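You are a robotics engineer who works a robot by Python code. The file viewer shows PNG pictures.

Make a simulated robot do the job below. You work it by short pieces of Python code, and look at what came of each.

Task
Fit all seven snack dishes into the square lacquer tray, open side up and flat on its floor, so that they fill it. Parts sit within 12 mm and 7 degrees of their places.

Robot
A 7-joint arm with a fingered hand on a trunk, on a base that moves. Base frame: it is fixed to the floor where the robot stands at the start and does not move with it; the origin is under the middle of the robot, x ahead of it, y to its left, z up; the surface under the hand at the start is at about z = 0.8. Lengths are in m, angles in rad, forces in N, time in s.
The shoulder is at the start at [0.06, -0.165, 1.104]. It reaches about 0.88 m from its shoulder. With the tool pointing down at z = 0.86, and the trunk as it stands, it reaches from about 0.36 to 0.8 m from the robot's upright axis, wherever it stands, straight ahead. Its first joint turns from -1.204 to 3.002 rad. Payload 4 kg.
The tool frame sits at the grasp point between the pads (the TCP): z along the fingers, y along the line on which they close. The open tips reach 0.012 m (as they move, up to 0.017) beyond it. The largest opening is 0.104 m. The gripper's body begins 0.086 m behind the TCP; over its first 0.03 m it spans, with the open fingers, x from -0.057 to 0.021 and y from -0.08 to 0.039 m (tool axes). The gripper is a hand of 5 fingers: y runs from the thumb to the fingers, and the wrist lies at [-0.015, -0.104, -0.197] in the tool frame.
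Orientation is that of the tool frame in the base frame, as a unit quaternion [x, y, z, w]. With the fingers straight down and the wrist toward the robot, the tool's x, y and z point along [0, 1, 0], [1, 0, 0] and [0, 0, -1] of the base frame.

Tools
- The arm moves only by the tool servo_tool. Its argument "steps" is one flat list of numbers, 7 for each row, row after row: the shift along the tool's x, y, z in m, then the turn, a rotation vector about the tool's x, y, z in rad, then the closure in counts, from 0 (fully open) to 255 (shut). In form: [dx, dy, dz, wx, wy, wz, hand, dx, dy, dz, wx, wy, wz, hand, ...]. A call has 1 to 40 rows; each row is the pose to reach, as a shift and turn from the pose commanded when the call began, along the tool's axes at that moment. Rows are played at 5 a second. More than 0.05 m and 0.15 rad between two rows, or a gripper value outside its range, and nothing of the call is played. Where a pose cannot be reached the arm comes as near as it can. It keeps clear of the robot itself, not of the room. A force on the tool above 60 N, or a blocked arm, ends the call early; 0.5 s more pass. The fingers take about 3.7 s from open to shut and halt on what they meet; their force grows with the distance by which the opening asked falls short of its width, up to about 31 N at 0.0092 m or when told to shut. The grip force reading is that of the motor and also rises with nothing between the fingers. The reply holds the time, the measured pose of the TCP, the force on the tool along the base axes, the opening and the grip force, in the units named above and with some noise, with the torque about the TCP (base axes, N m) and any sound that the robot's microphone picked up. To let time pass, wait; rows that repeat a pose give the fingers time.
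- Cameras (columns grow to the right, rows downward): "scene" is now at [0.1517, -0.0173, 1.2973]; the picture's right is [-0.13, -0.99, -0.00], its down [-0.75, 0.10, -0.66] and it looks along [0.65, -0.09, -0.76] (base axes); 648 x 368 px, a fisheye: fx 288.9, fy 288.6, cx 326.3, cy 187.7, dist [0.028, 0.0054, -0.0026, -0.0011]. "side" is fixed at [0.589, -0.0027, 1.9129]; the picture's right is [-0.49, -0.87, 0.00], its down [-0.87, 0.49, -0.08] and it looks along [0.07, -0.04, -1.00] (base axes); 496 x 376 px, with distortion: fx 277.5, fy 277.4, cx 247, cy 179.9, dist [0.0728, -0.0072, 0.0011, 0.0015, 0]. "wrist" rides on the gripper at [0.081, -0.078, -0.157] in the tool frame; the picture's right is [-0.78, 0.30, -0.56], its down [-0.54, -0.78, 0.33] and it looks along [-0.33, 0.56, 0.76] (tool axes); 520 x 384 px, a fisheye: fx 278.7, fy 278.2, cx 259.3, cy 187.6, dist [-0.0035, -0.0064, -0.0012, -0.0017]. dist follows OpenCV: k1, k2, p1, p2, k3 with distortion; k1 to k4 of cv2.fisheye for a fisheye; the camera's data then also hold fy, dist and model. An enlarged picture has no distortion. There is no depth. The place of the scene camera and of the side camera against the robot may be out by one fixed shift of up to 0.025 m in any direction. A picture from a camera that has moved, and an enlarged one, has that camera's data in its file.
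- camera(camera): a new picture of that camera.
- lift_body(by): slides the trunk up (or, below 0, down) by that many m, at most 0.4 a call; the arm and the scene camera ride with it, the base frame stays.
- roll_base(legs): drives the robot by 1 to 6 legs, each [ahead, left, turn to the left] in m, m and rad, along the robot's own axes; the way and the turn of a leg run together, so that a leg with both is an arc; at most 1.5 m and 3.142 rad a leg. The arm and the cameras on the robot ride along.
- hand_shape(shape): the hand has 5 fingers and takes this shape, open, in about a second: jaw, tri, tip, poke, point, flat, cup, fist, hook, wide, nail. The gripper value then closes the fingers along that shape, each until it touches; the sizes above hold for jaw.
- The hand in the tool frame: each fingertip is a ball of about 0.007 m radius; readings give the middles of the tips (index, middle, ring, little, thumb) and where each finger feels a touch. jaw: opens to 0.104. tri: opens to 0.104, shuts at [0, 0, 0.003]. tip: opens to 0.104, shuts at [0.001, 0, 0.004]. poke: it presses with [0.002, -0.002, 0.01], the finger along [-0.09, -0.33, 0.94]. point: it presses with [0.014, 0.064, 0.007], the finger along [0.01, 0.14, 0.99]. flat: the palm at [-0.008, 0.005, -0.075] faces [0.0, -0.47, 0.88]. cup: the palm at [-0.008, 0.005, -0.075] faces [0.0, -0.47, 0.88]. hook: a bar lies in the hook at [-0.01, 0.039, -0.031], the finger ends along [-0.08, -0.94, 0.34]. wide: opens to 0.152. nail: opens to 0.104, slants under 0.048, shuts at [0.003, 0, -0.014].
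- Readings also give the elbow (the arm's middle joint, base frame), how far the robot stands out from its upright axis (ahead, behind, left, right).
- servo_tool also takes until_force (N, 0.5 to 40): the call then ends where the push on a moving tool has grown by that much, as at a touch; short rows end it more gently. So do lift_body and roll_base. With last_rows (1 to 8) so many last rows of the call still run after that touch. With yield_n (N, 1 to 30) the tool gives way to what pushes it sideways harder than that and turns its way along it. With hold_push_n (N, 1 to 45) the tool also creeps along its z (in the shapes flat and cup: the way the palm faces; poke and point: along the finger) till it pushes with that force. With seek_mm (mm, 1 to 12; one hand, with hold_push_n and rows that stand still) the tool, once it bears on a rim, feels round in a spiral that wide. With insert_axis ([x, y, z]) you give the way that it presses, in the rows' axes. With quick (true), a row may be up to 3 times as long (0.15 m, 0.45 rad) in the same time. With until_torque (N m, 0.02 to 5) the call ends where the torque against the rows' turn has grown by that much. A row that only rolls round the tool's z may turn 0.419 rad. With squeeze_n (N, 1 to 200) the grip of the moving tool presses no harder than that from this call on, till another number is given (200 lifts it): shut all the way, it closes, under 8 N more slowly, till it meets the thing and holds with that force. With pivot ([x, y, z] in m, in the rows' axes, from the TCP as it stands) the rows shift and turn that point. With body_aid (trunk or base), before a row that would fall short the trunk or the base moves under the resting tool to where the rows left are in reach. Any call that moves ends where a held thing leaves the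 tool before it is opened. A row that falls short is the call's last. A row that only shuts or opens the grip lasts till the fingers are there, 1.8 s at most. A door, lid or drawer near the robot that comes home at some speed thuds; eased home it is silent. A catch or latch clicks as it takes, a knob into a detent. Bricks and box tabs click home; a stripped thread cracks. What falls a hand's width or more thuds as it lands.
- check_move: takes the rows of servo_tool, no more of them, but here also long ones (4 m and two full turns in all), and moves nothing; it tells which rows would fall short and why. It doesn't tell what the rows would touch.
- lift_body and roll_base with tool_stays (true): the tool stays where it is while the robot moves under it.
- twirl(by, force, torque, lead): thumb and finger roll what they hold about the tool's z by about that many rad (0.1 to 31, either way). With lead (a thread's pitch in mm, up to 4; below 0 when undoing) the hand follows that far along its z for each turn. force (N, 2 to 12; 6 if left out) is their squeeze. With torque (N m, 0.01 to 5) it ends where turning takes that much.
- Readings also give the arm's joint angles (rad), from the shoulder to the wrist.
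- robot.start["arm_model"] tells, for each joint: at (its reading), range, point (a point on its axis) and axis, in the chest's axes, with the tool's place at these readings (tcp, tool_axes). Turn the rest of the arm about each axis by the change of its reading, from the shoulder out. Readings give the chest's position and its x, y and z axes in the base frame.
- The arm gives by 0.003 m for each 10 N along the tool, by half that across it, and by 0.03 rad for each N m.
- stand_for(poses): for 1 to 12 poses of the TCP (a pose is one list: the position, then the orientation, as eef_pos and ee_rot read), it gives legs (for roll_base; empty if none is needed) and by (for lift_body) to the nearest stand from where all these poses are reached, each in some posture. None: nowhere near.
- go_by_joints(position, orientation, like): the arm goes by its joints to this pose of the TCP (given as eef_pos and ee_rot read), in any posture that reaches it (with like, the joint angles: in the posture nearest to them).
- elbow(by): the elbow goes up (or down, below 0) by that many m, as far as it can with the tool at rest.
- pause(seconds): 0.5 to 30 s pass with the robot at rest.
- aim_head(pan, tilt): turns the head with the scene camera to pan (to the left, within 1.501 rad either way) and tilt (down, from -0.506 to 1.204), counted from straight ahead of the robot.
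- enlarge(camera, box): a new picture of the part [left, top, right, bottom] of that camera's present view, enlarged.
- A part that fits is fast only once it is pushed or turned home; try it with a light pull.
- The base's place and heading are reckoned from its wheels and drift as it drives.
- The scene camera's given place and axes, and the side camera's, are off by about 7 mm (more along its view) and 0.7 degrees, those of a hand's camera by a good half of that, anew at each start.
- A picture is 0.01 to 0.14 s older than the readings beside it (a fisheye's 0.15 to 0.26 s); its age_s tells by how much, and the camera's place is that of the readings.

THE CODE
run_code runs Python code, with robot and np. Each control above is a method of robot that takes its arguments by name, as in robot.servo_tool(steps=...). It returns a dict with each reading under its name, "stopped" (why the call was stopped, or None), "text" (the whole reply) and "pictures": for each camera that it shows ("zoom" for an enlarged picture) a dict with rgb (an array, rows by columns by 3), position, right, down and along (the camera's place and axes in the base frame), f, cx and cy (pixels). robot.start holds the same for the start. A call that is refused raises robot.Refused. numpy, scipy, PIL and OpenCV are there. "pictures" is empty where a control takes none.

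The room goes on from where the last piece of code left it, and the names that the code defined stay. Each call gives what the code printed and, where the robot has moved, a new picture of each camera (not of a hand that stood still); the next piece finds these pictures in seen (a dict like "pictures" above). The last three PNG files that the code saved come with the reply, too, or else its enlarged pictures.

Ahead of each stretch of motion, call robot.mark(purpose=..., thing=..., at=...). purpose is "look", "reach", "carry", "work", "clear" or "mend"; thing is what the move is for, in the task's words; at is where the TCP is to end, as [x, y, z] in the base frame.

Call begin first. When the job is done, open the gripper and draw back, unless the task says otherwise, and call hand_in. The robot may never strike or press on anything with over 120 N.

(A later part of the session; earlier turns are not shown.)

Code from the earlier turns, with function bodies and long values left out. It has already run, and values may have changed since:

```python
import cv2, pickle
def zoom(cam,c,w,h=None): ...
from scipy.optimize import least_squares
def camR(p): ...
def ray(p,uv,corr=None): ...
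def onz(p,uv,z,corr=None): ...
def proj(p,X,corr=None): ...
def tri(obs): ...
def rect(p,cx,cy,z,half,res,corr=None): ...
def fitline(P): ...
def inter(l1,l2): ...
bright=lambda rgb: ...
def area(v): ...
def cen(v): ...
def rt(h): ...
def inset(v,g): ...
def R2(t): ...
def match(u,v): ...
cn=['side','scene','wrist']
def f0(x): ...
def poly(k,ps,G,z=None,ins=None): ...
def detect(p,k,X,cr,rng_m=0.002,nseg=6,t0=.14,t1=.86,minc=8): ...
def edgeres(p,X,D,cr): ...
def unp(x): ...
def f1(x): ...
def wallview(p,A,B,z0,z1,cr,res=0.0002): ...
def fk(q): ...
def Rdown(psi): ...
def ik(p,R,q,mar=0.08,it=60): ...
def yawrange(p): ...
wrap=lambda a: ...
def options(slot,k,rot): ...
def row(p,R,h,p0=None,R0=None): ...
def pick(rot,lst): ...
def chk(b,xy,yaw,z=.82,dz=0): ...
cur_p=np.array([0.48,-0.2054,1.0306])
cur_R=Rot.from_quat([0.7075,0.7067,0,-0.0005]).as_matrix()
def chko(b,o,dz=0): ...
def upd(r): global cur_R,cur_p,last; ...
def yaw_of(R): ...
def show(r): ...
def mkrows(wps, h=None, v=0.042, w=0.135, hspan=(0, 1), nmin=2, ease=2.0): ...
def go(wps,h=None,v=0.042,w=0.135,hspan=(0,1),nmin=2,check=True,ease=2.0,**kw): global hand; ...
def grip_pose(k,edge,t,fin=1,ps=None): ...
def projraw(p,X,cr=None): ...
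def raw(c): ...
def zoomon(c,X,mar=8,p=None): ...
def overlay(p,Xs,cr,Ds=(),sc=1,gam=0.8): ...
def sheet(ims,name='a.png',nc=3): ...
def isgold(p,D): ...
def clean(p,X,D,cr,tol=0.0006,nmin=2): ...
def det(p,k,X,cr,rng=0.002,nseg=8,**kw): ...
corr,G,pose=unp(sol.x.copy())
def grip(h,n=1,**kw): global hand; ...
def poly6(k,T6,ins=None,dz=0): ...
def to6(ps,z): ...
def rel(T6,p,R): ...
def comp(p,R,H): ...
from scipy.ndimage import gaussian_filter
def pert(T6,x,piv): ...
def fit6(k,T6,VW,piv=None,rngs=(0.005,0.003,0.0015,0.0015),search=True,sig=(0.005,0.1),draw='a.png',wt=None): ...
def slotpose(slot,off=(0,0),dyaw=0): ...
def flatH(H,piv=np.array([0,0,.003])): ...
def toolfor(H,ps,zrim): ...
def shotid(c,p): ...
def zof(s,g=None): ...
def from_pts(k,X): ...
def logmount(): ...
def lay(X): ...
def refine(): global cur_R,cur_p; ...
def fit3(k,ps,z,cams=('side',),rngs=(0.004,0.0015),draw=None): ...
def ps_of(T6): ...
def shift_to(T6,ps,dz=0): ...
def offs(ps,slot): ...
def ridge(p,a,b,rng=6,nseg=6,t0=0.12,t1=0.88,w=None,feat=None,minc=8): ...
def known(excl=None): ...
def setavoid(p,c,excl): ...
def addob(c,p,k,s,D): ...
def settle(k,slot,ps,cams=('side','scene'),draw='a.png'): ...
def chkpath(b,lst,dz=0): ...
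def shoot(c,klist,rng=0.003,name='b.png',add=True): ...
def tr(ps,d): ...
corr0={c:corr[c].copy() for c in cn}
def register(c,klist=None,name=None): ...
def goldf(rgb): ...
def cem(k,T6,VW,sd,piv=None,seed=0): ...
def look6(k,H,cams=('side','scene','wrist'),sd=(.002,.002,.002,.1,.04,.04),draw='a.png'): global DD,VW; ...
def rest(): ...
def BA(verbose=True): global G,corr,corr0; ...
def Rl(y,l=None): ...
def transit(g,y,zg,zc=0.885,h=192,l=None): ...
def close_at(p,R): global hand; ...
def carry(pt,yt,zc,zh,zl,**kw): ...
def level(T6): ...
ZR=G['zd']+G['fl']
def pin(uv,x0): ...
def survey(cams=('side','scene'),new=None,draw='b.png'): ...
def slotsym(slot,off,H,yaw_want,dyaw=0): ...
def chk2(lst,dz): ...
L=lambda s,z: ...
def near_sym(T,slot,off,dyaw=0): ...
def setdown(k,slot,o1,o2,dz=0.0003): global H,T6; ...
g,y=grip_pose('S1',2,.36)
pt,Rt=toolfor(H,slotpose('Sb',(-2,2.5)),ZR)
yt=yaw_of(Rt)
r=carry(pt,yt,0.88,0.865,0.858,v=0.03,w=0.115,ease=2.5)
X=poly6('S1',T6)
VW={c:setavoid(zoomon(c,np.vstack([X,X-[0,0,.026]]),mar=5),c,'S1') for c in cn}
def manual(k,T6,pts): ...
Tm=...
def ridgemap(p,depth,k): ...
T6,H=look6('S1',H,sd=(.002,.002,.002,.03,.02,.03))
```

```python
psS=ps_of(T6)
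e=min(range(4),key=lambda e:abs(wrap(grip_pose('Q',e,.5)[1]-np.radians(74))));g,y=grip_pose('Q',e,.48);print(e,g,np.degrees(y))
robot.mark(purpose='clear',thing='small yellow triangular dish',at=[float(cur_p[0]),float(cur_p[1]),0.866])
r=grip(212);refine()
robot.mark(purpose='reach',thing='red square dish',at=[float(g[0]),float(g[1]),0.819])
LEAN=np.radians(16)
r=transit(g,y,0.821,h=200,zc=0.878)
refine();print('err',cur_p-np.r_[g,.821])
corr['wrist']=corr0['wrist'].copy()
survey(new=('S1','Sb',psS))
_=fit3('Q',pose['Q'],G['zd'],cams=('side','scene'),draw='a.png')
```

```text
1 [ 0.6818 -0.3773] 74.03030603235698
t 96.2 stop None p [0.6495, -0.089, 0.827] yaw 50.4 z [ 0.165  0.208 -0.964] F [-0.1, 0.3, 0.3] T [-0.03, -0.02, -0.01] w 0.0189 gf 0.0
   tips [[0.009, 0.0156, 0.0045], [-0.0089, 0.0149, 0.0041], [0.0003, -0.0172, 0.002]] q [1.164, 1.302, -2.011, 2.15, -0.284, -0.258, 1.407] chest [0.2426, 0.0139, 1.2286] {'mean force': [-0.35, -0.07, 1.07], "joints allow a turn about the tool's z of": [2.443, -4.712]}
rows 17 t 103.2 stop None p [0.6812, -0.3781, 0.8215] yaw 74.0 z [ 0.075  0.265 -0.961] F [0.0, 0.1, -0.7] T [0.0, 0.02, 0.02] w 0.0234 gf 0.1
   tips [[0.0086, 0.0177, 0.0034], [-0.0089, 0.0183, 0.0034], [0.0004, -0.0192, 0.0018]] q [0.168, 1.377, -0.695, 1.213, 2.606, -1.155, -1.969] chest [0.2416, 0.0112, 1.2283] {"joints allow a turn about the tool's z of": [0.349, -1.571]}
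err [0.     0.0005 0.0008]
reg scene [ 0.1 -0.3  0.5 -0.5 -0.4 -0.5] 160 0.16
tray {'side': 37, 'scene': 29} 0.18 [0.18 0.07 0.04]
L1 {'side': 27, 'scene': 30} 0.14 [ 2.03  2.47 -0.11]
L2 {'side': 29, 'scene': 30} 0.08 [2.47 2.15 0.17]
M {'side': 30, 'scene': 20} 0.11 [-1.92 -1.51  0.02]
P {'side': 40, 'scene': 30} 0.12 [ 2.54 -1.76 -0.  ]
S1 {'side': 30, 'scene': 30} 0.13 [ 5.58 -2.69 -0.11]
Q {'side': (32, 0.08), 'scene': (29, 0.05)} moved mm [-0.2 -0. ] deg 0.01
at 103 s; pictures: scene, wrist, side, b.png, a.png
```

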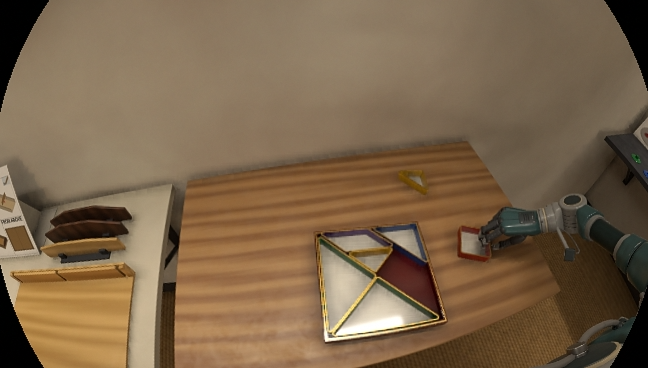

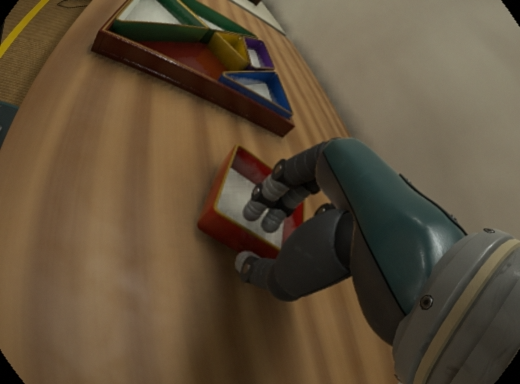

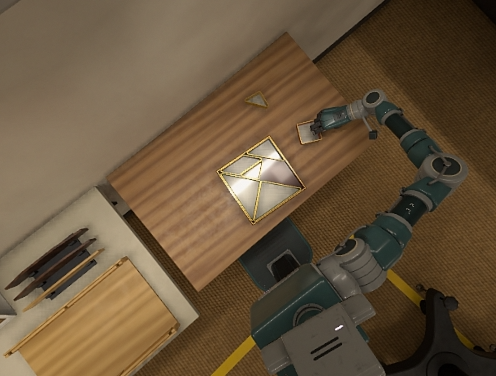

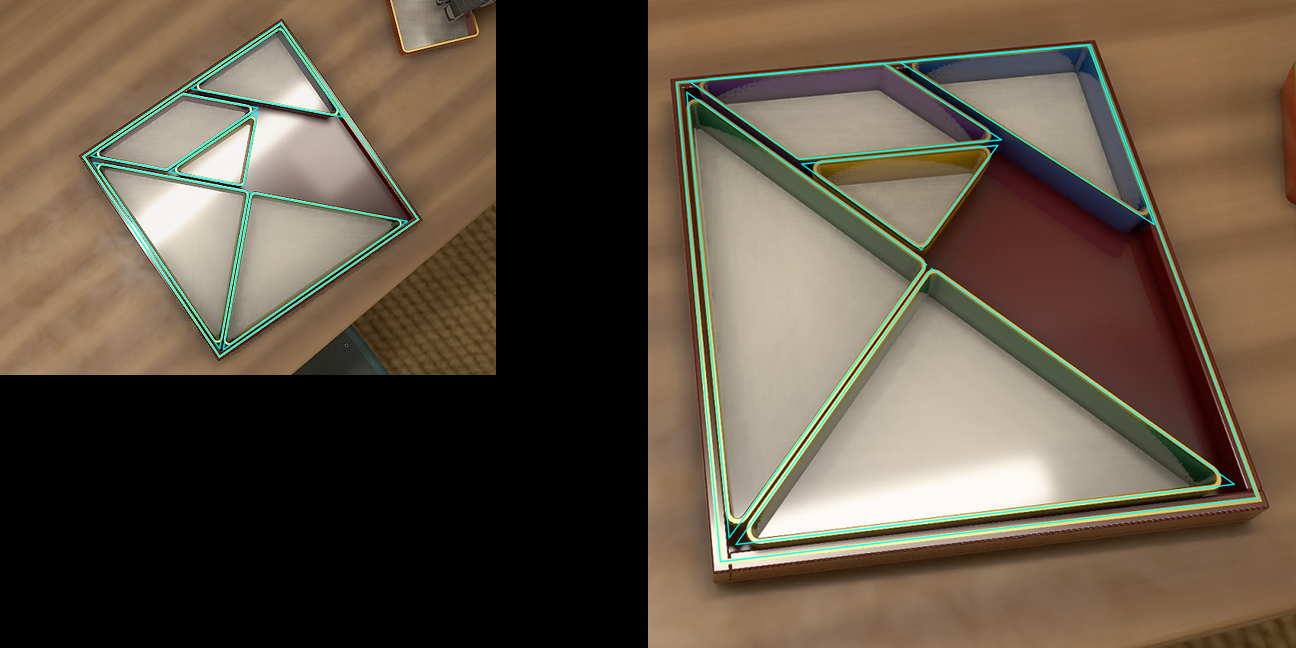

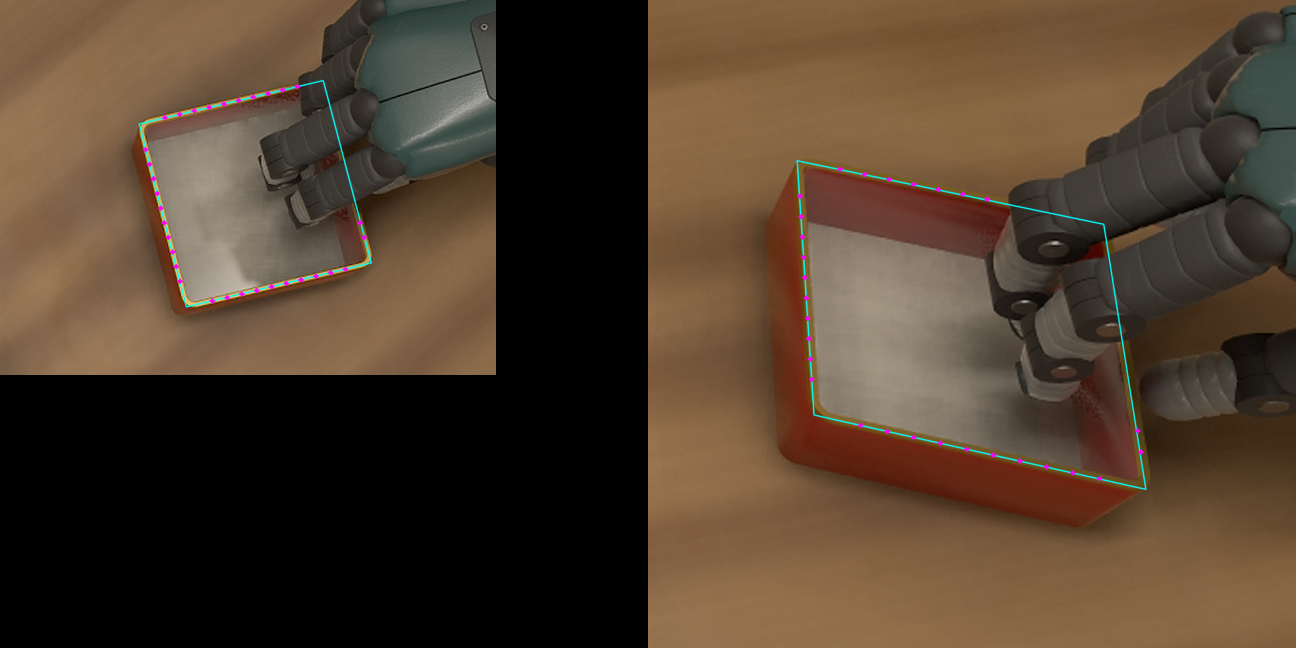

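```python
LEAN=np.radians(17)
r=close_at(np.r_[g,0.819],Rl(y))
assert r['grasp_force']>20
H=rel(to6(pose['Q'],G['zd']),cur_p,cur_R)
T6,H=look6('Q',H,cams=('side','scene'),sd=(.002,.002,.001,.02,.02,.03),draw=None)
H=rel(to6(ps_of(T6),G['zd']),cur_p,cur_R)
pt,Rt=toolfor(H,slotsym('Q',(1.4,-0.8),H,np.radians(50)),ZR);yt=yaw_of(Rt);print(pt,np.degrees(yt))
robot.mark(purpose='carry',thing='red square dish',at=[float(v) for v in pt])
r=carry(pt,yt,0.885,0.868,0.862,v=0.028,w=0.115,ease=2.5)
rest();register('scene');register('wrist')
T6,H=look6('Q',H,sd=(.002,.002,.002,.06,.03,.04));print(lay(poly6('Q',T6,.0007)),offs(ps_of(T6),'Q'),offs(ps_of(level(T6)),'Q'))
```

```text
t 105.2 stop None p [0.6802, -0.377, 0.8182] yaw 74.0 z [ 0.083  0.274 -0.958] F [-0.5, 0.6, -0.1] T [-0.04, -0.02, 0.04] w 0.0 gf 31.0
   tips [[0.0081, 0.0059, 0.0045], [-0.0084, 0.0059, 0.0042], [-0.0004, -0.0058, 0.0018]] q [0.166, 1.365, -0.691, 1.197, 2.611, -1.164, -1.986] chest [0.2417, 0.0112, 1.2283] {'touch': [[0.0072, 0.0016, 0.0036], [-0.0081, 0.0019, 0.003], None, None, [0.0003, -0.0004, 0.0032]], "joints allow a turn about the tool's z of": [0.349, -1.571]}
cem [1278, 1278, 1278] [-0.5  0.4 -0.7] [-0.1 -0.5  0. ]
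fit {'side': (32, 0.06), 'scene': (30, 0.04)} c [ 0.6952 -0.3395  0.8264] yaw -106.90 tilt 0.3 bottom z [0.8003 0.8007 0.8005 0.8001]
in hand [[0.0384, 0.0806, 0.0152], [0.0397, 0.0038, -0.0082], [-0.0406, 0.0025, -0.0081], [-0.0419, 0.0793, 0.0153]]
[ 0.6018 -0.1693  0.8263] 50.81385885228482
rows 12 t 109.0 stop None p [0.5998, -0.1706, 0.87] yaw 50.9 z [ 0.179  0.226 -0.957] F [-0.1, 0.2, -1.0] T [-0.02, 0.04, 0.0] w 0.0 gf 31.1
   tips [[0.009, 0.0056, 0.0034], [-0.0088, 0.0057, 0.004], [-0.0004, -0.0058, 0.0018]] q [1.208, 1.677, -2.035, 2.253, 2.876, -0.01, -1.881] chest [0.2412, 0.0134, 1.2303] {'touch': [[0.0091, 0.0023, 0.0027], [-0.0072, 0.0007, 0.0035], None, None, [-0.0007, -0.0006, 0.0036]], "joints allow a turn about the tool's z of": [0.873, -4.014]}
rest [ 0.6012 -0.1705  0.8699] yaw 50.91 [ 0.1794  0.2275 -0.9571] F [0.3, 0.3, -0.3] [0.14, -0.4, -0.96] T [0.01, 0.04, -0.01]
reg scene [-0.2 -0.2  0.4 -0.3 -0.2 -0.4] 146 0.12
reg wrist [-0.2 -0.6 -0.3  0.1 -6.7  5.1] 97 0.18
cem [1382, 1376, 1411] [2.5 0.3 0.1] [2.5 2.3 1.8]
fit {'side': (26, 0.07), 'scene': (28, 0.08), 'wrist': (21, 0.26)} c [ 0.6278 -0.1388  0.8759] yaw -130.36 tilt 3.5 bottom z [0.8493 0.8532 0.8506 0.8468]
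in hand [[0.0386, 0.0804, 0.0189], [0.0404, 0.0049, -0.0082], [-0.0399, 0.0024, -0.0065], [-0.0416, 0.078, 0.0206]]
[[   0.0539   -0.4123]
 [ -58.2687   58.3556]
 [-117.1762    0.0895]
 [ -58.8536  -58.6785]] [ 1.05 -0.16 -0.27] [ 0.93  0.43 -0.27]
at 110 s; pictures: scene, wrist, side, a.png
```

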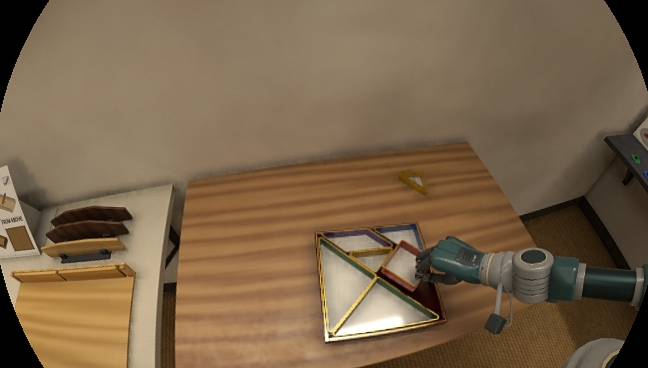

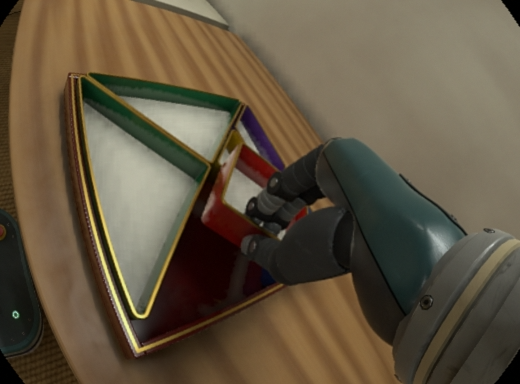

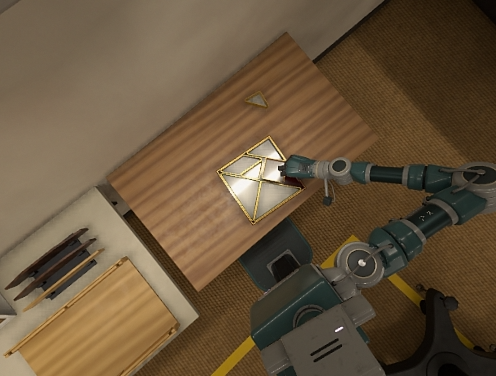

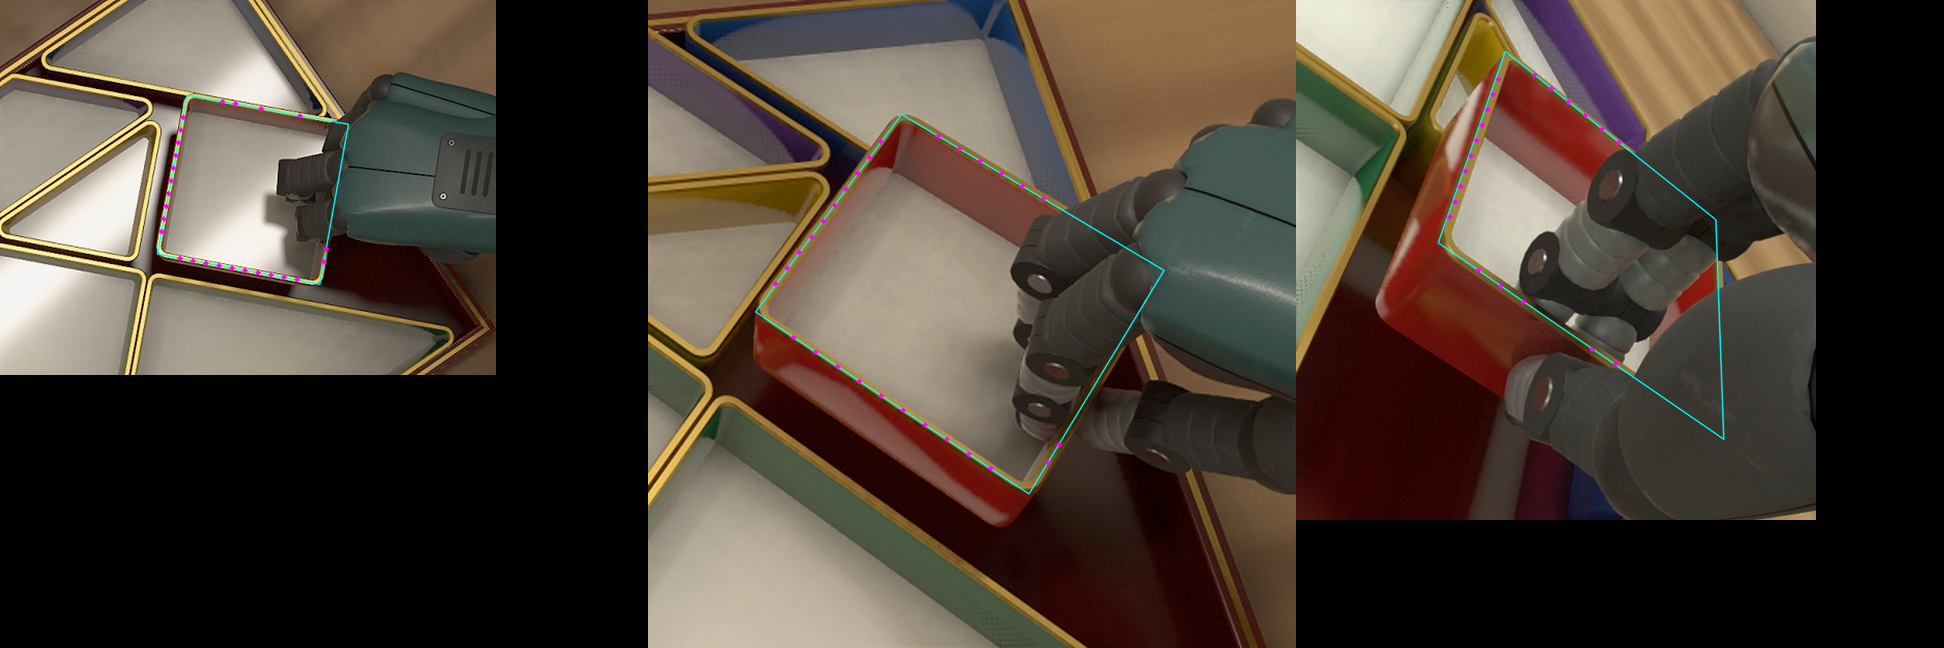

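```python
setdown('Q','Q',(1.7,-1.0),(4.4,-3.8),dz=0.001)
```

```text
Traceback (most recent call last):
  File "code56", line 2, in <module>
    setdown('Q','Q',(1.7,-1.0),(4.4,-3.8),dz=0.001)
    ~~~~~~~^^^^^^^^^^^^^^^^^^^^^^^^^^^^^^^^^^^^^^^^
  File "code49", line 8, in setdown
    r=go([(np.r_[p1[:2],zf+0.032],R1),(np.r_[p1[:2],zf+0.003],R1),(p2,Rb)],v=0.005,w=0.02,until_force=5)
  File "code16", line 32, in go
    if not t.startswith('every row'): raise RuntimeError(t[:500])
                                      ^^^^^^^^^^^^^^^^^^^^^^^^^^^
RuntimeError: would fall short: row 6, 7, 8, 9, 10, 11 (row 6: joint 3, 5 at its end (1 is at the shoulder); short by 0.006 m and 0.0 rad; another posture of the arm reaches the last pose; with body_aid the robot looks for a place from which the rows are in reach)
fingertips at the last pose, as now bent (base frame): [[0.602, -0.154, 0.826], [0.616, -0.165, 0.826], [0.61, -0.199, 0.89], [0.618, -0.208, 0.893], [0.602, -0.169, 0.824]]
at 110 s; pictures: scene, wrist, side
```

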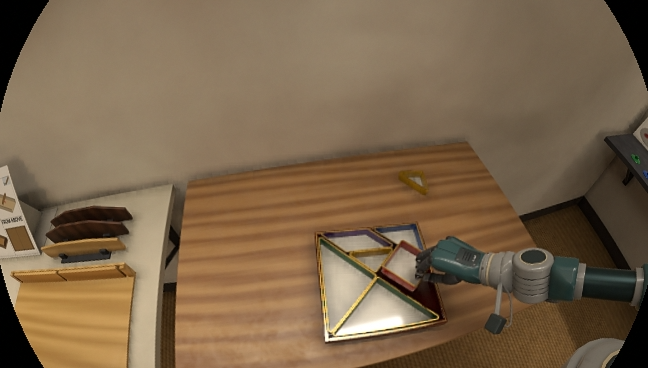

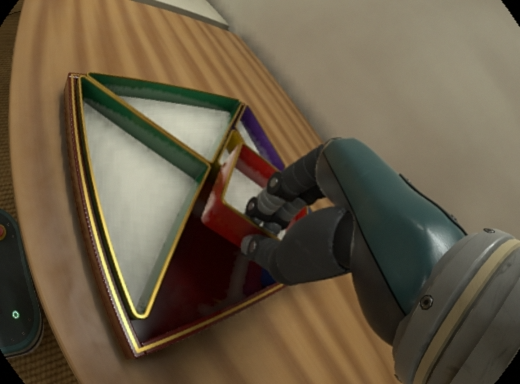

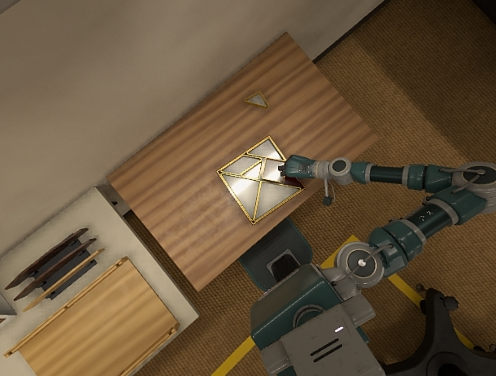

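```python
Tl=level(T6);zf=cur_p[2]+ZR-Tl[0][2];dzb=zf+0.002-cur_p[2];print(zf,dzb)
p2,Rb=shift_to(Tl,near_sym(Tl,'Q',(4.4,-3.8)));p2[2]=cur_p[2]-0.001
g2,y2=grip_pose('S2',0,.5);y0=yaw_of(cur_R);off=np.array([0,0,-dzb])
rows=row((p2+cur_p)/2,Rb,255)+row(p2,Rb,255)
print(robot.check_move(steps=[float(v) for v in rows])['text'][:200])
rows+=row(p2+[0,0,.02],Rb,255)+row(p2+[0,0,.04],Rb,255)
for s in np.linspace(.1,1,12): rows+=row(np.r_[p2[:2]+s*(g2-p2[:2]),.88]+off,Rl(y0+s*(y2-y0)),255)
rows+=row(np.r_[g2,.823]+off,Rl(y2),255)+row(np.r_[g2,.88]+off,Rl(y2),255)
for s in np.linspace(.1,1,17): rows+=row(np.r_[g2+s*(np.array([.573,-.203])-g2),.88]+off,Rl(y2+s*(np.radians(95)-y2)),255)
rows+=row(np.r_[.573,-.203,.83]+off,Rl(np.radians(95)),255)
print(robot.check_move(steps=[float(v) for v in rows])['text'][:400])
```

```text
0.8261243726754925 -0.04176329744788654
every row is in reach
fingertips at the last pose, as now bent (base frame): [[0.602, -0.154, 0.867], [0.616, -0.165, 0.867], [0.61, -0.198, 0.931], [0.617, -0.208, 0.935], [0.602, -0.169, 0.866]]
every row is in reach
fingertips at the last pose, as now bent (base frame): [[0.563, -0.195, 0.87], [0.581, -0.193, 0.87], [0.599, -0.222, 0.934], [0.612, -0.224, 0.938], [0.573, -0.206, 0.869]]
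at 110 s; pictures: scene, wrist, side
```

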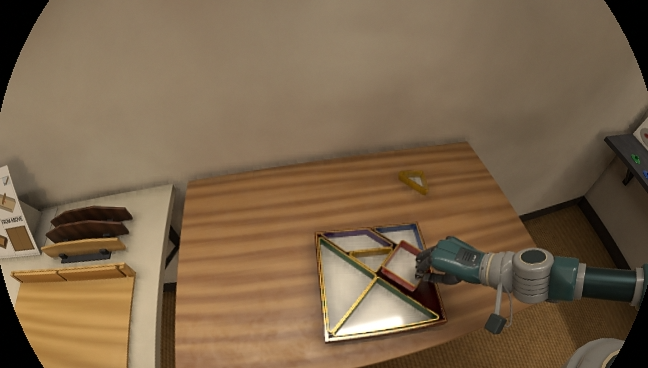

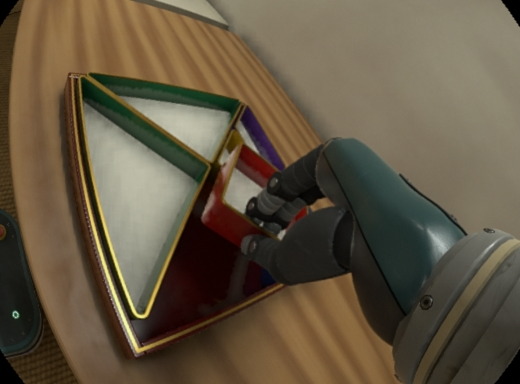

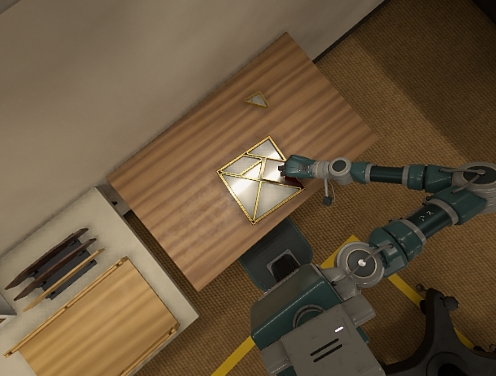

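```python
robot.mark(purpose='carry',thing='red square dish',at=[float(p2[0]),float(p2[1]),float(zf)])
r=robot.lift_body(by=float(dzb),until_force=5);upd(r);show(r)
rest();register('scene');register('wrist')
T6,H=look6('Q',H,sd=(.0015,.0015,.0015,.03,.02,.02));print(lay(poly6('Q',T6,.0007)),offs(ps_of(T6),'Q'))
```

```text
t 112.7 stop None p [0.6012, -0.169, 0.8277] yaw 50.9 z [ 0.182  0.227 -0.957] F [0.3, 0.5, -0.6] T [-0.03, 0.0, -0.02] w 0.0 gf 30.9
   tips [[0.009, 0.0056, 0.0034], [-0.0088, 0.0057, 0.004], [-0.0004, -0.0058, 0.0018]] q [1.258, 1.676, -2.086, 2.25, 2.782, -0.01, -1.794] chest [0.2409, 0.0126, 1.1892] {'touch': [[0.0096, 0.0016, 0.0033], [-0.0096, 0.0024, 0.0028], None, None, [-0.0001, -0.0009, 0.0032]]}
rest [ 0.6002 -0.1683  0.8276] yaw 50.97 [ 0.1811  0.2285 -0.9566] F [0.7, -0.9, -1.1] [0.09, 0.23, -0.54] T [-0.03, 0.0, 0.02]
reg scene [-0.2 -0.2  0.7 -0.3 -0.2 -0.5] 151 0.11
reg wrist [ 0.8  0.2 -1.  -1.5 -1.7  0.3] 72 0.18
cem [1742, 1741, 1742] [-2.3 -0.1 -0.5] [-2.4  0.6 -0.1]
fit {'side': (32, 0.14), 'scene': (27, 0.04), 'wrist': (21, 0.15)} c [ 0.628  -0.1391  0.8354] yaw -130.29 tilt 1.5 bottom z [0.8092 0.8109 0.8097 0.808 ]
in hand [[0.036, 0.0799, 0.0165], [0.0378, 0.0036, -0.0085], [-0.0425, 0.0016, -0.0081], [-0.0443, 0.0779, 0.0169]]
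[[  -0.2887   -0.4657]
 [ -58.7065   58.3281]
 [-117.5268   -0.0768]
 [ -59.109   -58.8706]] [ 0.7  -0.27 -0.19]
at 113 s; pictures: scene, wrist, side, a.png
```

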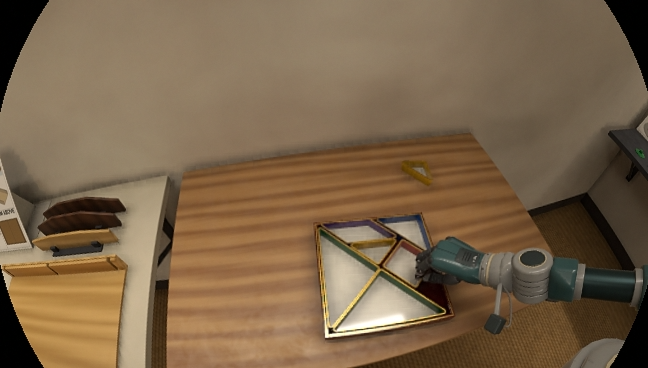

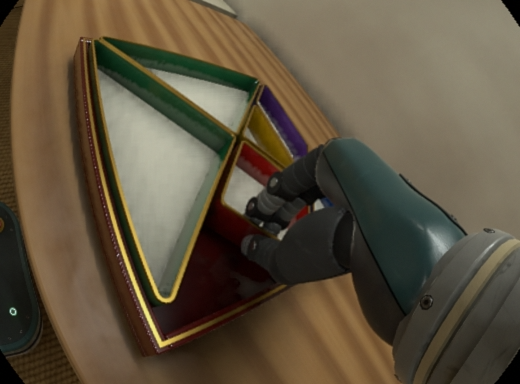

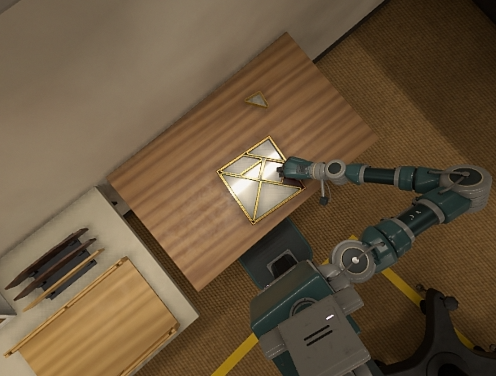

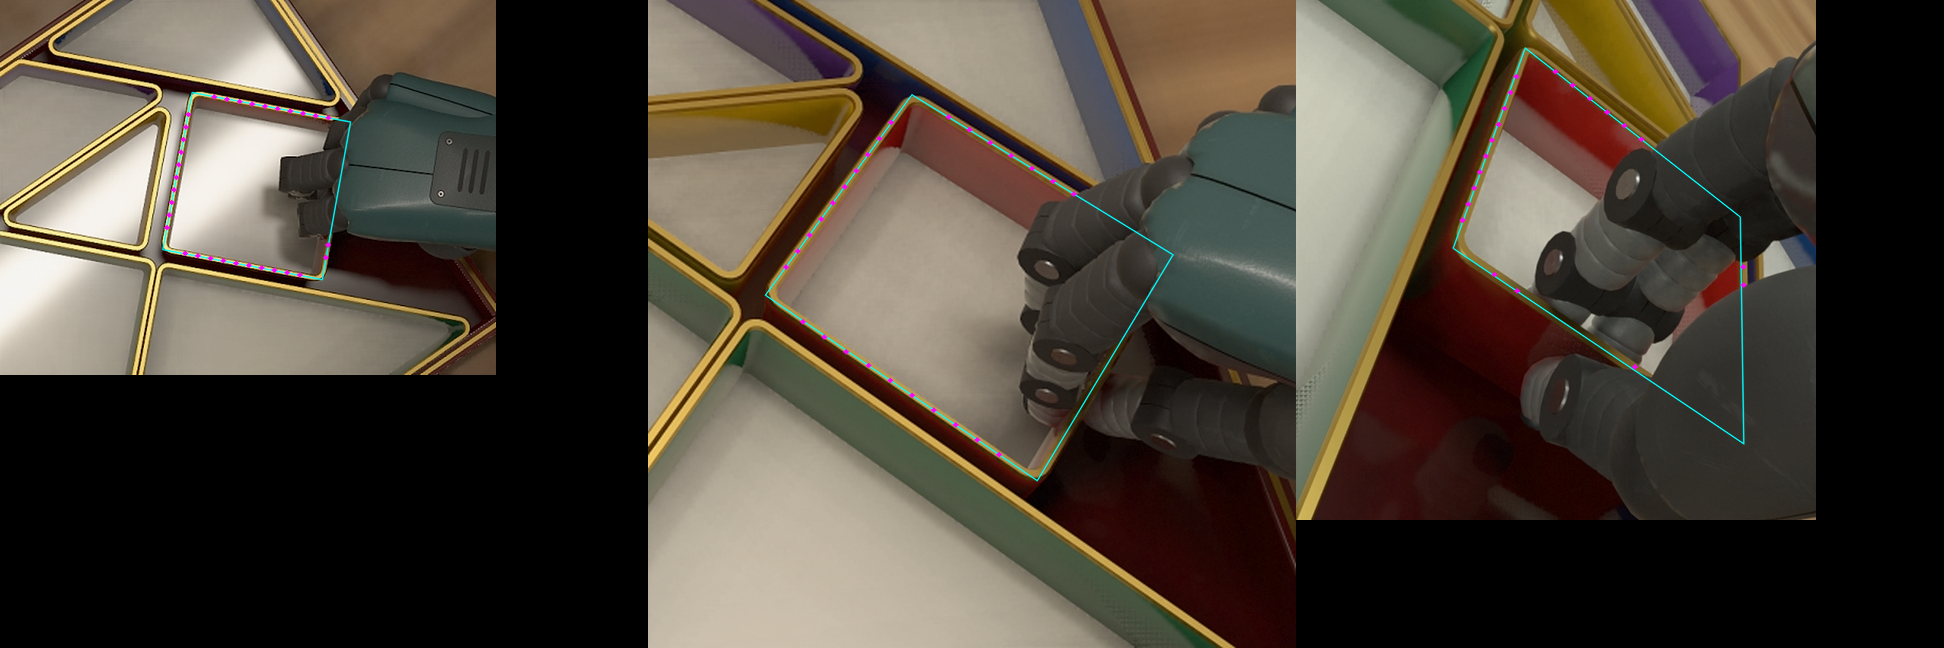

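```python
p2,Rb=shift_to(T6,near_sym(T6,'Q',(4.2,-3.6)),-0.0008)
r=go([(p2,Rb)],v=0.004,w=0.02,nmin=3)
refine();register('scene')
T6,H=look6('Q',H,cams=('side','scene'),sd=(.0015,.0015,.001,.02,.02,.02));print(offs(ps_of(T6),'Q'))
```

```text
rows 3 t 114.1 stop None p [0.6046, -0.1647, 0.8259] yaw 50.9 z [ 0.182  0.227 -0.957] F [-0.2, -0.4, -1.1] T [-0.05, -0.03, 0.02] w 0.0 gf 31.0
   tips [[0.009, 0.0056, 0.0034], [-0.0088, 0.0057, 0.004], [-0.0004, -0.0058, 0.0018]] q [1.255, 1.66, -2.082, 2.246, 2.784, 0.0, -1.787] chest [0.2408, 0.0126, 1.1892] {'touch': [[0.0091, 0.002, 0.0026], [-0.0093, 0.0021, 0.0032], None, None, [-0.0005, -0.0009, 0.0027]], "joints allow a turn about the tool's z of": [0.873, -4.014]}
reg scene [-0.2 -0.3  1.  -0.4 -0.1 -0.3] 153 0.11
cem [1285, 1284, 1285] [ 0.  -0.7  0.4] [0.  0.6 0.4]
fit {'side': (30, 0.16), 'scene': (29, 0.13)} c [ 0.6308 -0.1369  0.835 ] yaw -130.32 tilt 1.4 bottom z [0.8089 0.8103 0.8091 0.8077]
in hand [[0.0358, 0.0793, 0.0155], [0.0377, 0.003, -0.0094], [-0.0426, 0.0008, -0.009], [-0.0445, 0.0772, 0.0159]]
[ 2.67 -3.31 -0.22]
at 114 s; pictures: scene, wrist, side, a.png
```

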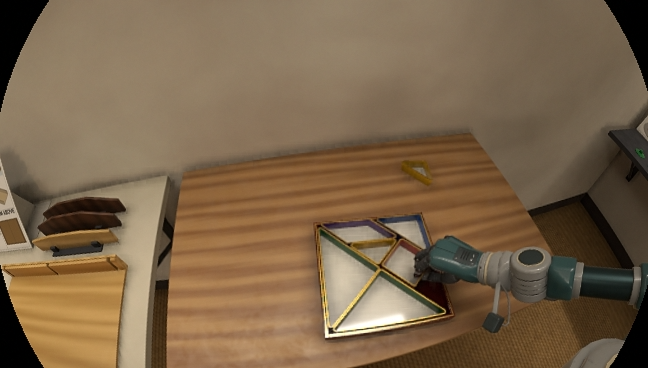

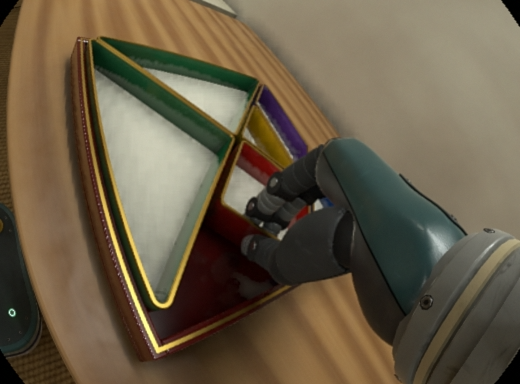

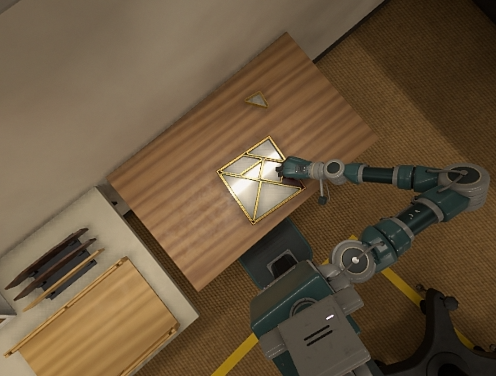

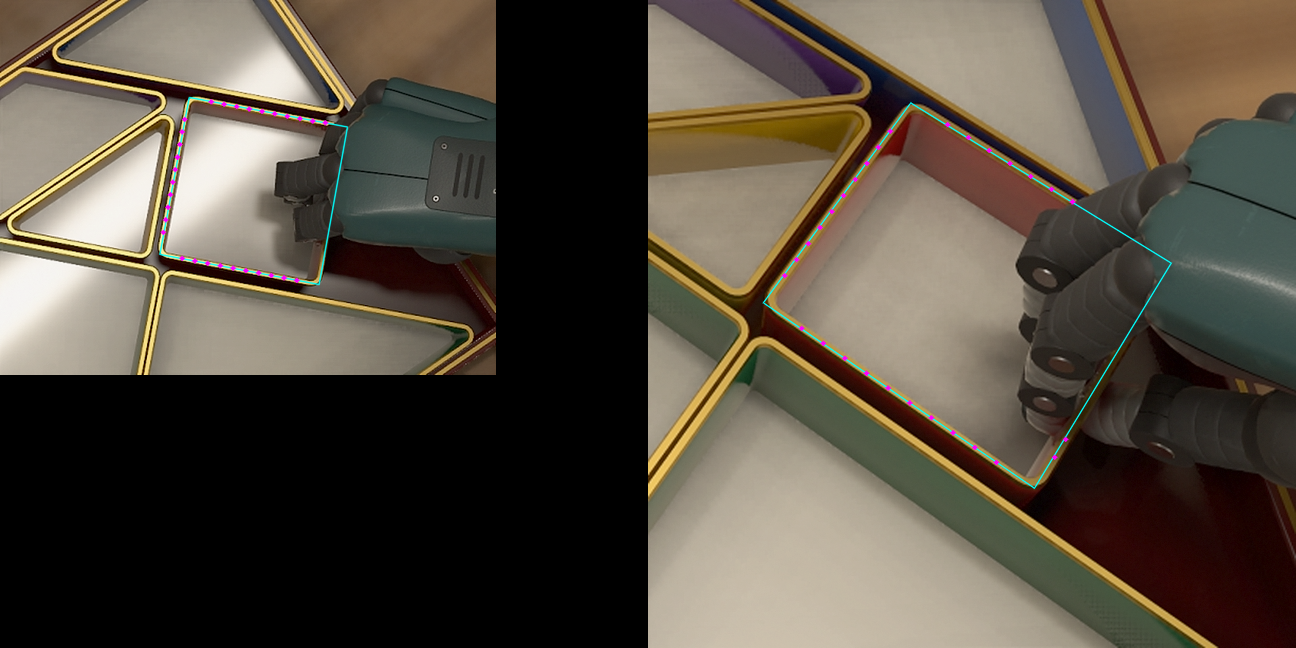

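```python
psQ=ps_of(T6)
g,y=grip_pose('S2',0,.5);print(g,np.degrees(y))
robot.mark(purpose='clear',thing='red square dish',at=[float(cur_p[0]),float(cur_p[1]),0.866])
r=grip(211);refine()
robot.mark(purpose='reach',thing='second small yellow triangular dish',at=[float(g[0]),float(g[1]),0.823])
LEAN=np.radians(9)
r=transit(g,y,0.825,h=205,zc=0.88)
refine();print('err',cur_p-np.r_[g,.825])
corr['wrist']=corr0['wrist'].copy()
survey(new=('Q','Q',psQ))
X=poly('S2',pose['S2'],G);sheet([overlay(zoomon(c,X,mar=12),[X],corr[c]) for c in cn])
```

```text
[ 0.8949 -0.214 ] -44.34352596541719
t 115.6 stop None p [0.6046, -0.1644, 0.826] yaw 50.9 z [ 0.182  0.227 -0.957] F [0.2, -0.3, -0.1] T [-0.02, 0.0, -0.04] w 0.0191 gf 0.0
   tips [[0.0093, 0.0153, 0.0043], [-0.0082, 0.0164, 0.0043], [-0.0008, -0.0172, 0.0026]] q [1.255, 1.66, -2.082, 2.246, 2.784, 0.0, -1.787] chest [0.2408, 0.0126, 1.1892] {'mean force': [-0.17, 0.08, -0.28], "joints allow a turn about the tool's z of": [0.873, -4.014]}
Traceback (most recent call last):
  File "code60", line 8, in <module>
    r=transit(g,y,0.825,h=205,zc=0.88)
  File "code42", line 12, in transit
    return go([(np.r_[p0[:2],0.866],R0),L(.2,zc),L(.5,zc),L(.8,zc),L(1,0.862),L(1,zg)],h=h,v=0.028,w=0.135,hspan=(.25,.6))
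  File "code16", line 32, in go
    if not t.startswith('every row'): raise RuntimeError(t[:500])
                                      ^^^^^^^^^^^^^^^^^^^^^^^^^^^
RuntimeError: would fall short: row 9, 10, 11, 12, 13, 14, 15, 16, 17 (row 9: joint 2, 5 at its end (1 is at the shoulder); short by 0.024 m and 0.14 rad; another posture of the arm reaches the last pose; with body_aid the robot looks for a place from which the rows are in reach)
fingertips at the last pose, as now bent (base frame): [[0.913, -0.219, 0.823], [0.901, -0.232, 0.823], [0.866, -0.221, 0.88], [0.856, -0.228, 0.887], [0.883, -0.203, 0.819]]
at 116 s; pictures: scene, wrist, side
```

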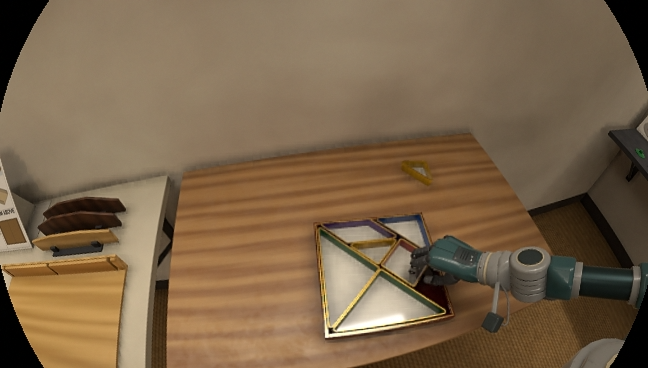

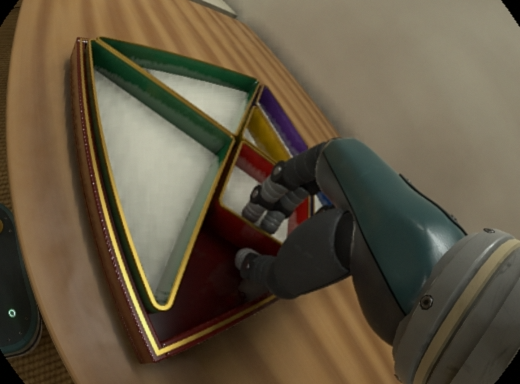

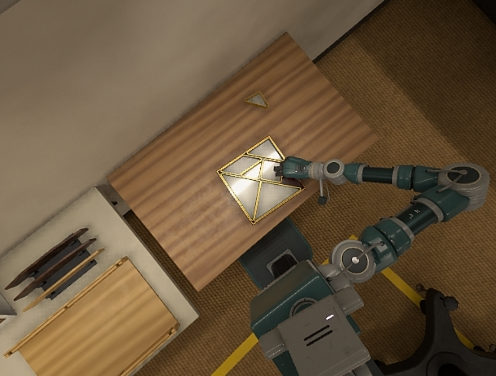

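```python
def twps(pw,zc,l0k,lift_l):
    p0=cur_p.copy();R0=cur_R.copy();y0=yaw_of(R0);l0=np.arcsin(R0[2,1])
    L=lambda s,z:(np.r_[p0[:2]+s*(g-p0[:2]),z],Rl(y0+s**pw*(y-y0),l0+s**l0k*(LEAN-l0)))
    return [(np.r_[p0[:2],0.866],Rl(y0,l0-lift_l)),L(.2,zc),L(.5,zc),L(.8,zc),L(1,0.862),L(1,.825)]
for pw in (0.7,1,1.5,2):
    for l0k in (0.3,1,3):
        for ll in (0,0.08):
            rows,_=mkrows(twps(pw,.88,l0k,ll),205,v=0.028,w=0.135)
            n=len(rows)//7
            rows+=row(np.r_[g,.87],Rl(y),255)
            for s in np.linspace(.06,1,18): rows+=row(np.r_[g+s*(np.array([.573,-.203])-g),.88],Rl(y+s*(np.radians(95)-y)),255)
            rows+=row(np.r_[.573,-.203,.83],Rl(np.radians(95)),255)
            print(pw,l0k,ll,n,robot.check_move(steps=[float(v) for v in rows[:280]])['text'].split('\n')[0][:170])
```

```text
0.7 0.3 0 18 would fall short: row 9, 10, 11, 12, 13, 14, 15, 16, 17, 18, 19, 20, 21, 22, 23, 24, 25 (row 9: joint 2, 5 at its end (1 is at the shoulder); short by 0.022 m and 0.122 r
0.7 0.3 0.08 18 would fall short: row 9, 10, 11, 12, 13, 14, 15, 16, 17, 18, 19, 20, 21, 22, 23, 24, 25 (row 9: joint 2, 5 at its end (1 is at the shoulder); short by 0.023 m and 0.122 r
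0.7 1 0 18 would fall short: row 9, 10, 11, 12, 13, 14, 15, 16, 17, 18, 19, 20, 21, 22, 23, 24, 25 (row 9: joint 2, 5 at its end (1 is at the shoulder); short by 0.017 m and 0.087 r
0.7 1 0.08 18 would fall short: row 9, 10, 11, 12, 13, 14, 15, 16, 17, 18, 19, 20, 21, 22, 23, 24, 25 (row 9: joint 2, 5 at its end (1 is at the shoulder); short by 0.017 m and 0.087 r
0.7 3 0 18 would fall short: row 9, 10, 11, 12, 13, 14, 15, 16, 17, 18, 19, 20, 21, 22, 23, 24, 25 (row 9: joint 2, 5 at its end (1 is at the shoulder); short by 0.014 m and 0.07 ra
0.7 3 0.08 18 would fall short: row 9, 10, 11, 12, 13, 14, 15, 16, 17, 18, 19, 20, 21, 22, 23, 24, 25 (row 9: joint 2, 5 at its end (1 is at the shoulder); short by 0.013 m and 0.07 ra
1 0.3 0 17 would fall short: row 8, 9, 10, 11, 12, 13, 14, 15, 16, 17, 18, 19, 20, 21, 22, 23, 24 (row 8: joint 2, 5 at its end (1 is at the shoulder); short by 0.005 m and 0.035 ra
1 0.3 0.08 17 would fall short: row 8, 9, 10, 11, 12, 13, 14, 15, 16, 17, 18, 19, 20, 21, 22, 23, 24 (row 8: joint 2, 5 at its end (1 is at the shoulder); short by 0.005 m and 0.035 ra
1 1 0 17 would fall short: row 9, 10, 11, 12, 13, 14, 15, 16, 17, 18, 19, 20, 21, 22, 23, 24 (row 9: joint 2, 5 at its end (1 is at the shoulder); short by 0.023 m and 0.14 rad; a
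1 1 0.08 17 would fall short: row 9, 10, 11, 12, 13, 14, 15, 16, 17, 18, 19, 20, 21, 22, 23, 24 (row 9: joint 2, 5 at its end (1 is at the shoulder); short by 0.023 m and 0.14 rad; a
1 3 0 17 would fall short: row 9, 10, 11, 12, 13, 14, 15, 16, 17, 18, 19, 20, 21, 22, 23, 24 (row 9: joint 2, 5 at its end (1 is at the shoulder); short by 0.02 m and 0.122 rad; a
1 3 0.08 16 would fall short: row 8, 9, 10, 11, 12, 13, 14, 15, 16, 17, 18, 19, 20, 21, 22, 23 (row 8: joint 2, 5 at its end (1 is at the shoulder); short by 0.009 m and 0.052 rad; a
1.5 0.3 0 20 would fall short: row 10, 11, 12, 13, 14, 15, 16, 17, 18, 19, 20, 21, 22, 23, 24, 25, 26, 27 (row 10: joint 2, 5 at its end (1 is at the shoulder); short by 0.005 m and 0
1.5 0.3 0.08 20 would fall short: row 10, 11, 12, 13, 14, 15, 16, 17, 18, 19, 20, 21, 22, 23, 24, 25, 26, 27 (row 10: joint 2, 5 at its end (1 is at the shoulder); short by 0.005 m and 0
1.5 1 0 20 would fall short: row 11, 12, 13, 14, 15, 16, 17, 18, 19, 20, 21, 22, 23, 24, 25, 26, 27 (row 11: joint 2, 5 at its end (1 is at the shoulder); short by 0.019 m and 0.122
1.5 1 0.08 20 would fall short: row 11, 12, 13, 14, 15, 16, 17, 18, 19, 20, 21, 22, 23, 24, 25, 26, 27 (row 11: joint 2, 5 at its end (1 is at the shoulder); short by 0.019 m and 0.122
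1.5 3 0 20 would fall short: row 11, 12, 13, 14, 15, 16, 17, 18, 19, 20, 21, 22, 23, 24, 25, 26, 27 (row 11: joint 2, 5 at its end (1 is at the shoulder); short by 0.016 m and 0.105
1.5 3 0.08 20 would fall short: row 11, 12, 13, 14, 15, 16, 17, 18, 19, 20, 21, 22, 23, 24, 25, 26, 27 (row 11: joint 2, 5 at its end (1 is at the shoulder); short by 0.016 m and 0.105
2 0.3 0 21 would fall short: row 12, 13, 14, 15, 16, 17, 18, 19, 20, 21, 22, 23, 24, 25, 26, 27, 28 (row 12: joint 2, 5 at its end (1 is at the shoulder); short by 0.015 m and 0.122
2 0.3 0.08 21 would fall short: row 12, 13, 14, 15, 16, 17, 18, 19, 20, 21, 22, 23, 24, 25, 26, 27, 28 (row 12: joint 2, 5 at its end (1 is at the shoulder); short by 0.015 m and 0.122
2 1 0 21 would fall short: row 12, 13, 14, 15, 16, 17, 18, 19, 20, 21, 22, 23, 24, 25, 26, 27, 28 (row 12: joint 2, 5 at its end (1 is at the shoulder); short by 0.014 m and 0.122
2 1 0.08 21 would fall short: row 12, 13, 14, 15, 16, 17, 18, 19, 20, 21, 22, 23, 24, 25, 26, 27, 28 (row 12: joint 2, 5 at its end (1 is at the shoulder); short by 0.014 m and 0.122
2 3 0 21 would fall short: row 12, 13, 14, 15, 16, 17, 18, 19, 20, 21, 22, 23, 24, 25, 26, 27, 28 (row 12: joint 2, 5 at its end (1 is at the shoulder); short by 0.011 m and 0.105
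2 3 0.08 21 would fall short: row 12, 13, 14, 15, 16, 17, 18, 19, 20, 21, 22, 23, 24, 25, 26, 27, 28 (row 12: joint 2, 5 at its end (1 is at the shoulder); short by 0.011 m and 0.105
at 116 s; pictures: scene, wrist, side
```

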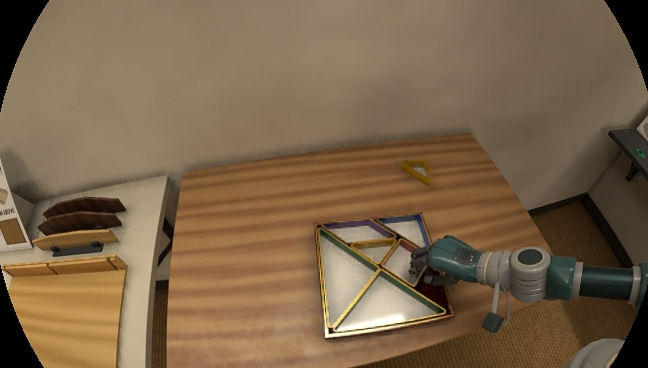

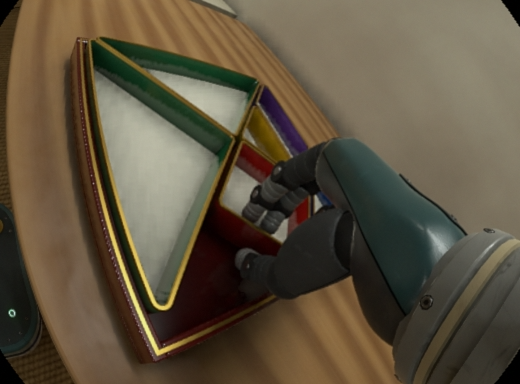

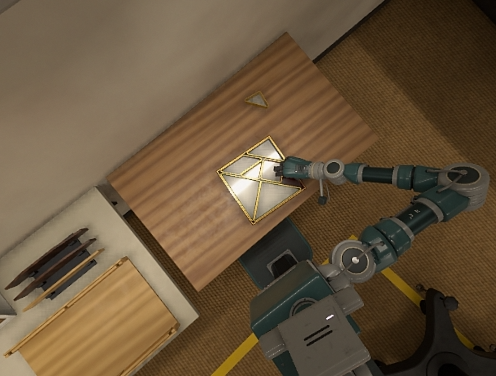

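```python
cp=np.array(last['chest position']);cR=np.array(last['chest axes']).T
pa=np.r_[cur_p[:2],0.905];pb=np.r_[g-0.01*np.array([1,0]),0.905]
print(robot.check_move(steps=mkrows([(pa,cur_R)],v=0.022)[0])['text'][:200])
qa,ok=ik(cR.T@(pa-cp),cR.T@cur_R,np.array(last['joint angles']),mar=0);print(qa,ok)
for seed in ([1.4,0.8,-1.75,1.65,0.7,-1.5,1.9],[1.6,0.85,-1.9,1.65,0.9,-1.5,1.9]):
    qb,ok=ik(cR.T@(pb-cp),cR.T@Rl(y),np.array(seed));print(qb,ok)
    P=np.array([cp+cR@fk(qa+s*(qb-qa))[0] for s in np.linspace(0,1,11)]);print(P.T)
    print('cam z',np.array([(cp+cR@(fk(qa+s*(qb-qa))[0]+fk(qa+s*(qb-qa))[1]@[.081,-.078,-.157]))[2] for s in np.linspace(0,1,11)]))
```

```text
every row is in reach
fingertips at the last pose, as now bent (base frame): [[0.607, -0.146, 0.906], [0.62, -0.157, 0.906], [0.609, -0.198, 0.958], [0.616, -0.208, 0.964], [0.594, -0.176, 0.897]]
[ 0.4581  1.836  -1.1473  2.3798  2.8015 -0.0446 -1.6082] True
[ 1.4679  0.8896 -1.7434  1.6672  0.6803 -1.4839  1.8255] True
[[ 0.6033  0.6023  0.5985  0.5973  0.6034  0.6206  0.6509  0.6951  0.7519  0.8175  0.8848]
 [-0.1651 -0.1417 -0.1261 -0.1191 -0.12   -0.1276 -0.1406 -0.1575 -0.177  -0.1969 -0.214 ]
 [ 0.905   0.9012  0.891   0.8751  0.8557  0.8362  0.8205  0.8135  0.8212  0.8498  0.9051]]
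cam z [1.0326 1.0382 1.0413 1.041  1.0364 1.0268 1.0131 0.9998 0.9948 1.0082 1.0479]
[ 1.6022  0.8659 -1.9329  1.6671  0.7523 -1.422   1.8969] True
[[ 0.6033  0.6017  0.5974  0.595   0.5995  0.6146  0.6432  0.6866  0.7443  0.8129  0.8849]
 [-0.1651 -0.1412 -0.1237 -0.1139 -0.1119 -0.1173 -0.1292 -0.1467 -0.1685 -0.1924 -0.214 ]
 [ 0.905   0.9     0.8895  0.8737  0.8544  0.8345  0.8178  0.8096  0.8164  0.8458  0.905 ]]
cam z [1.0326 1.0379 1.0408 1.0402 1.0351 1.025  1.0107 0.9966 0.9913 1.0055 1.0479]
at 116 s; pictures: scene, wrist, side
```

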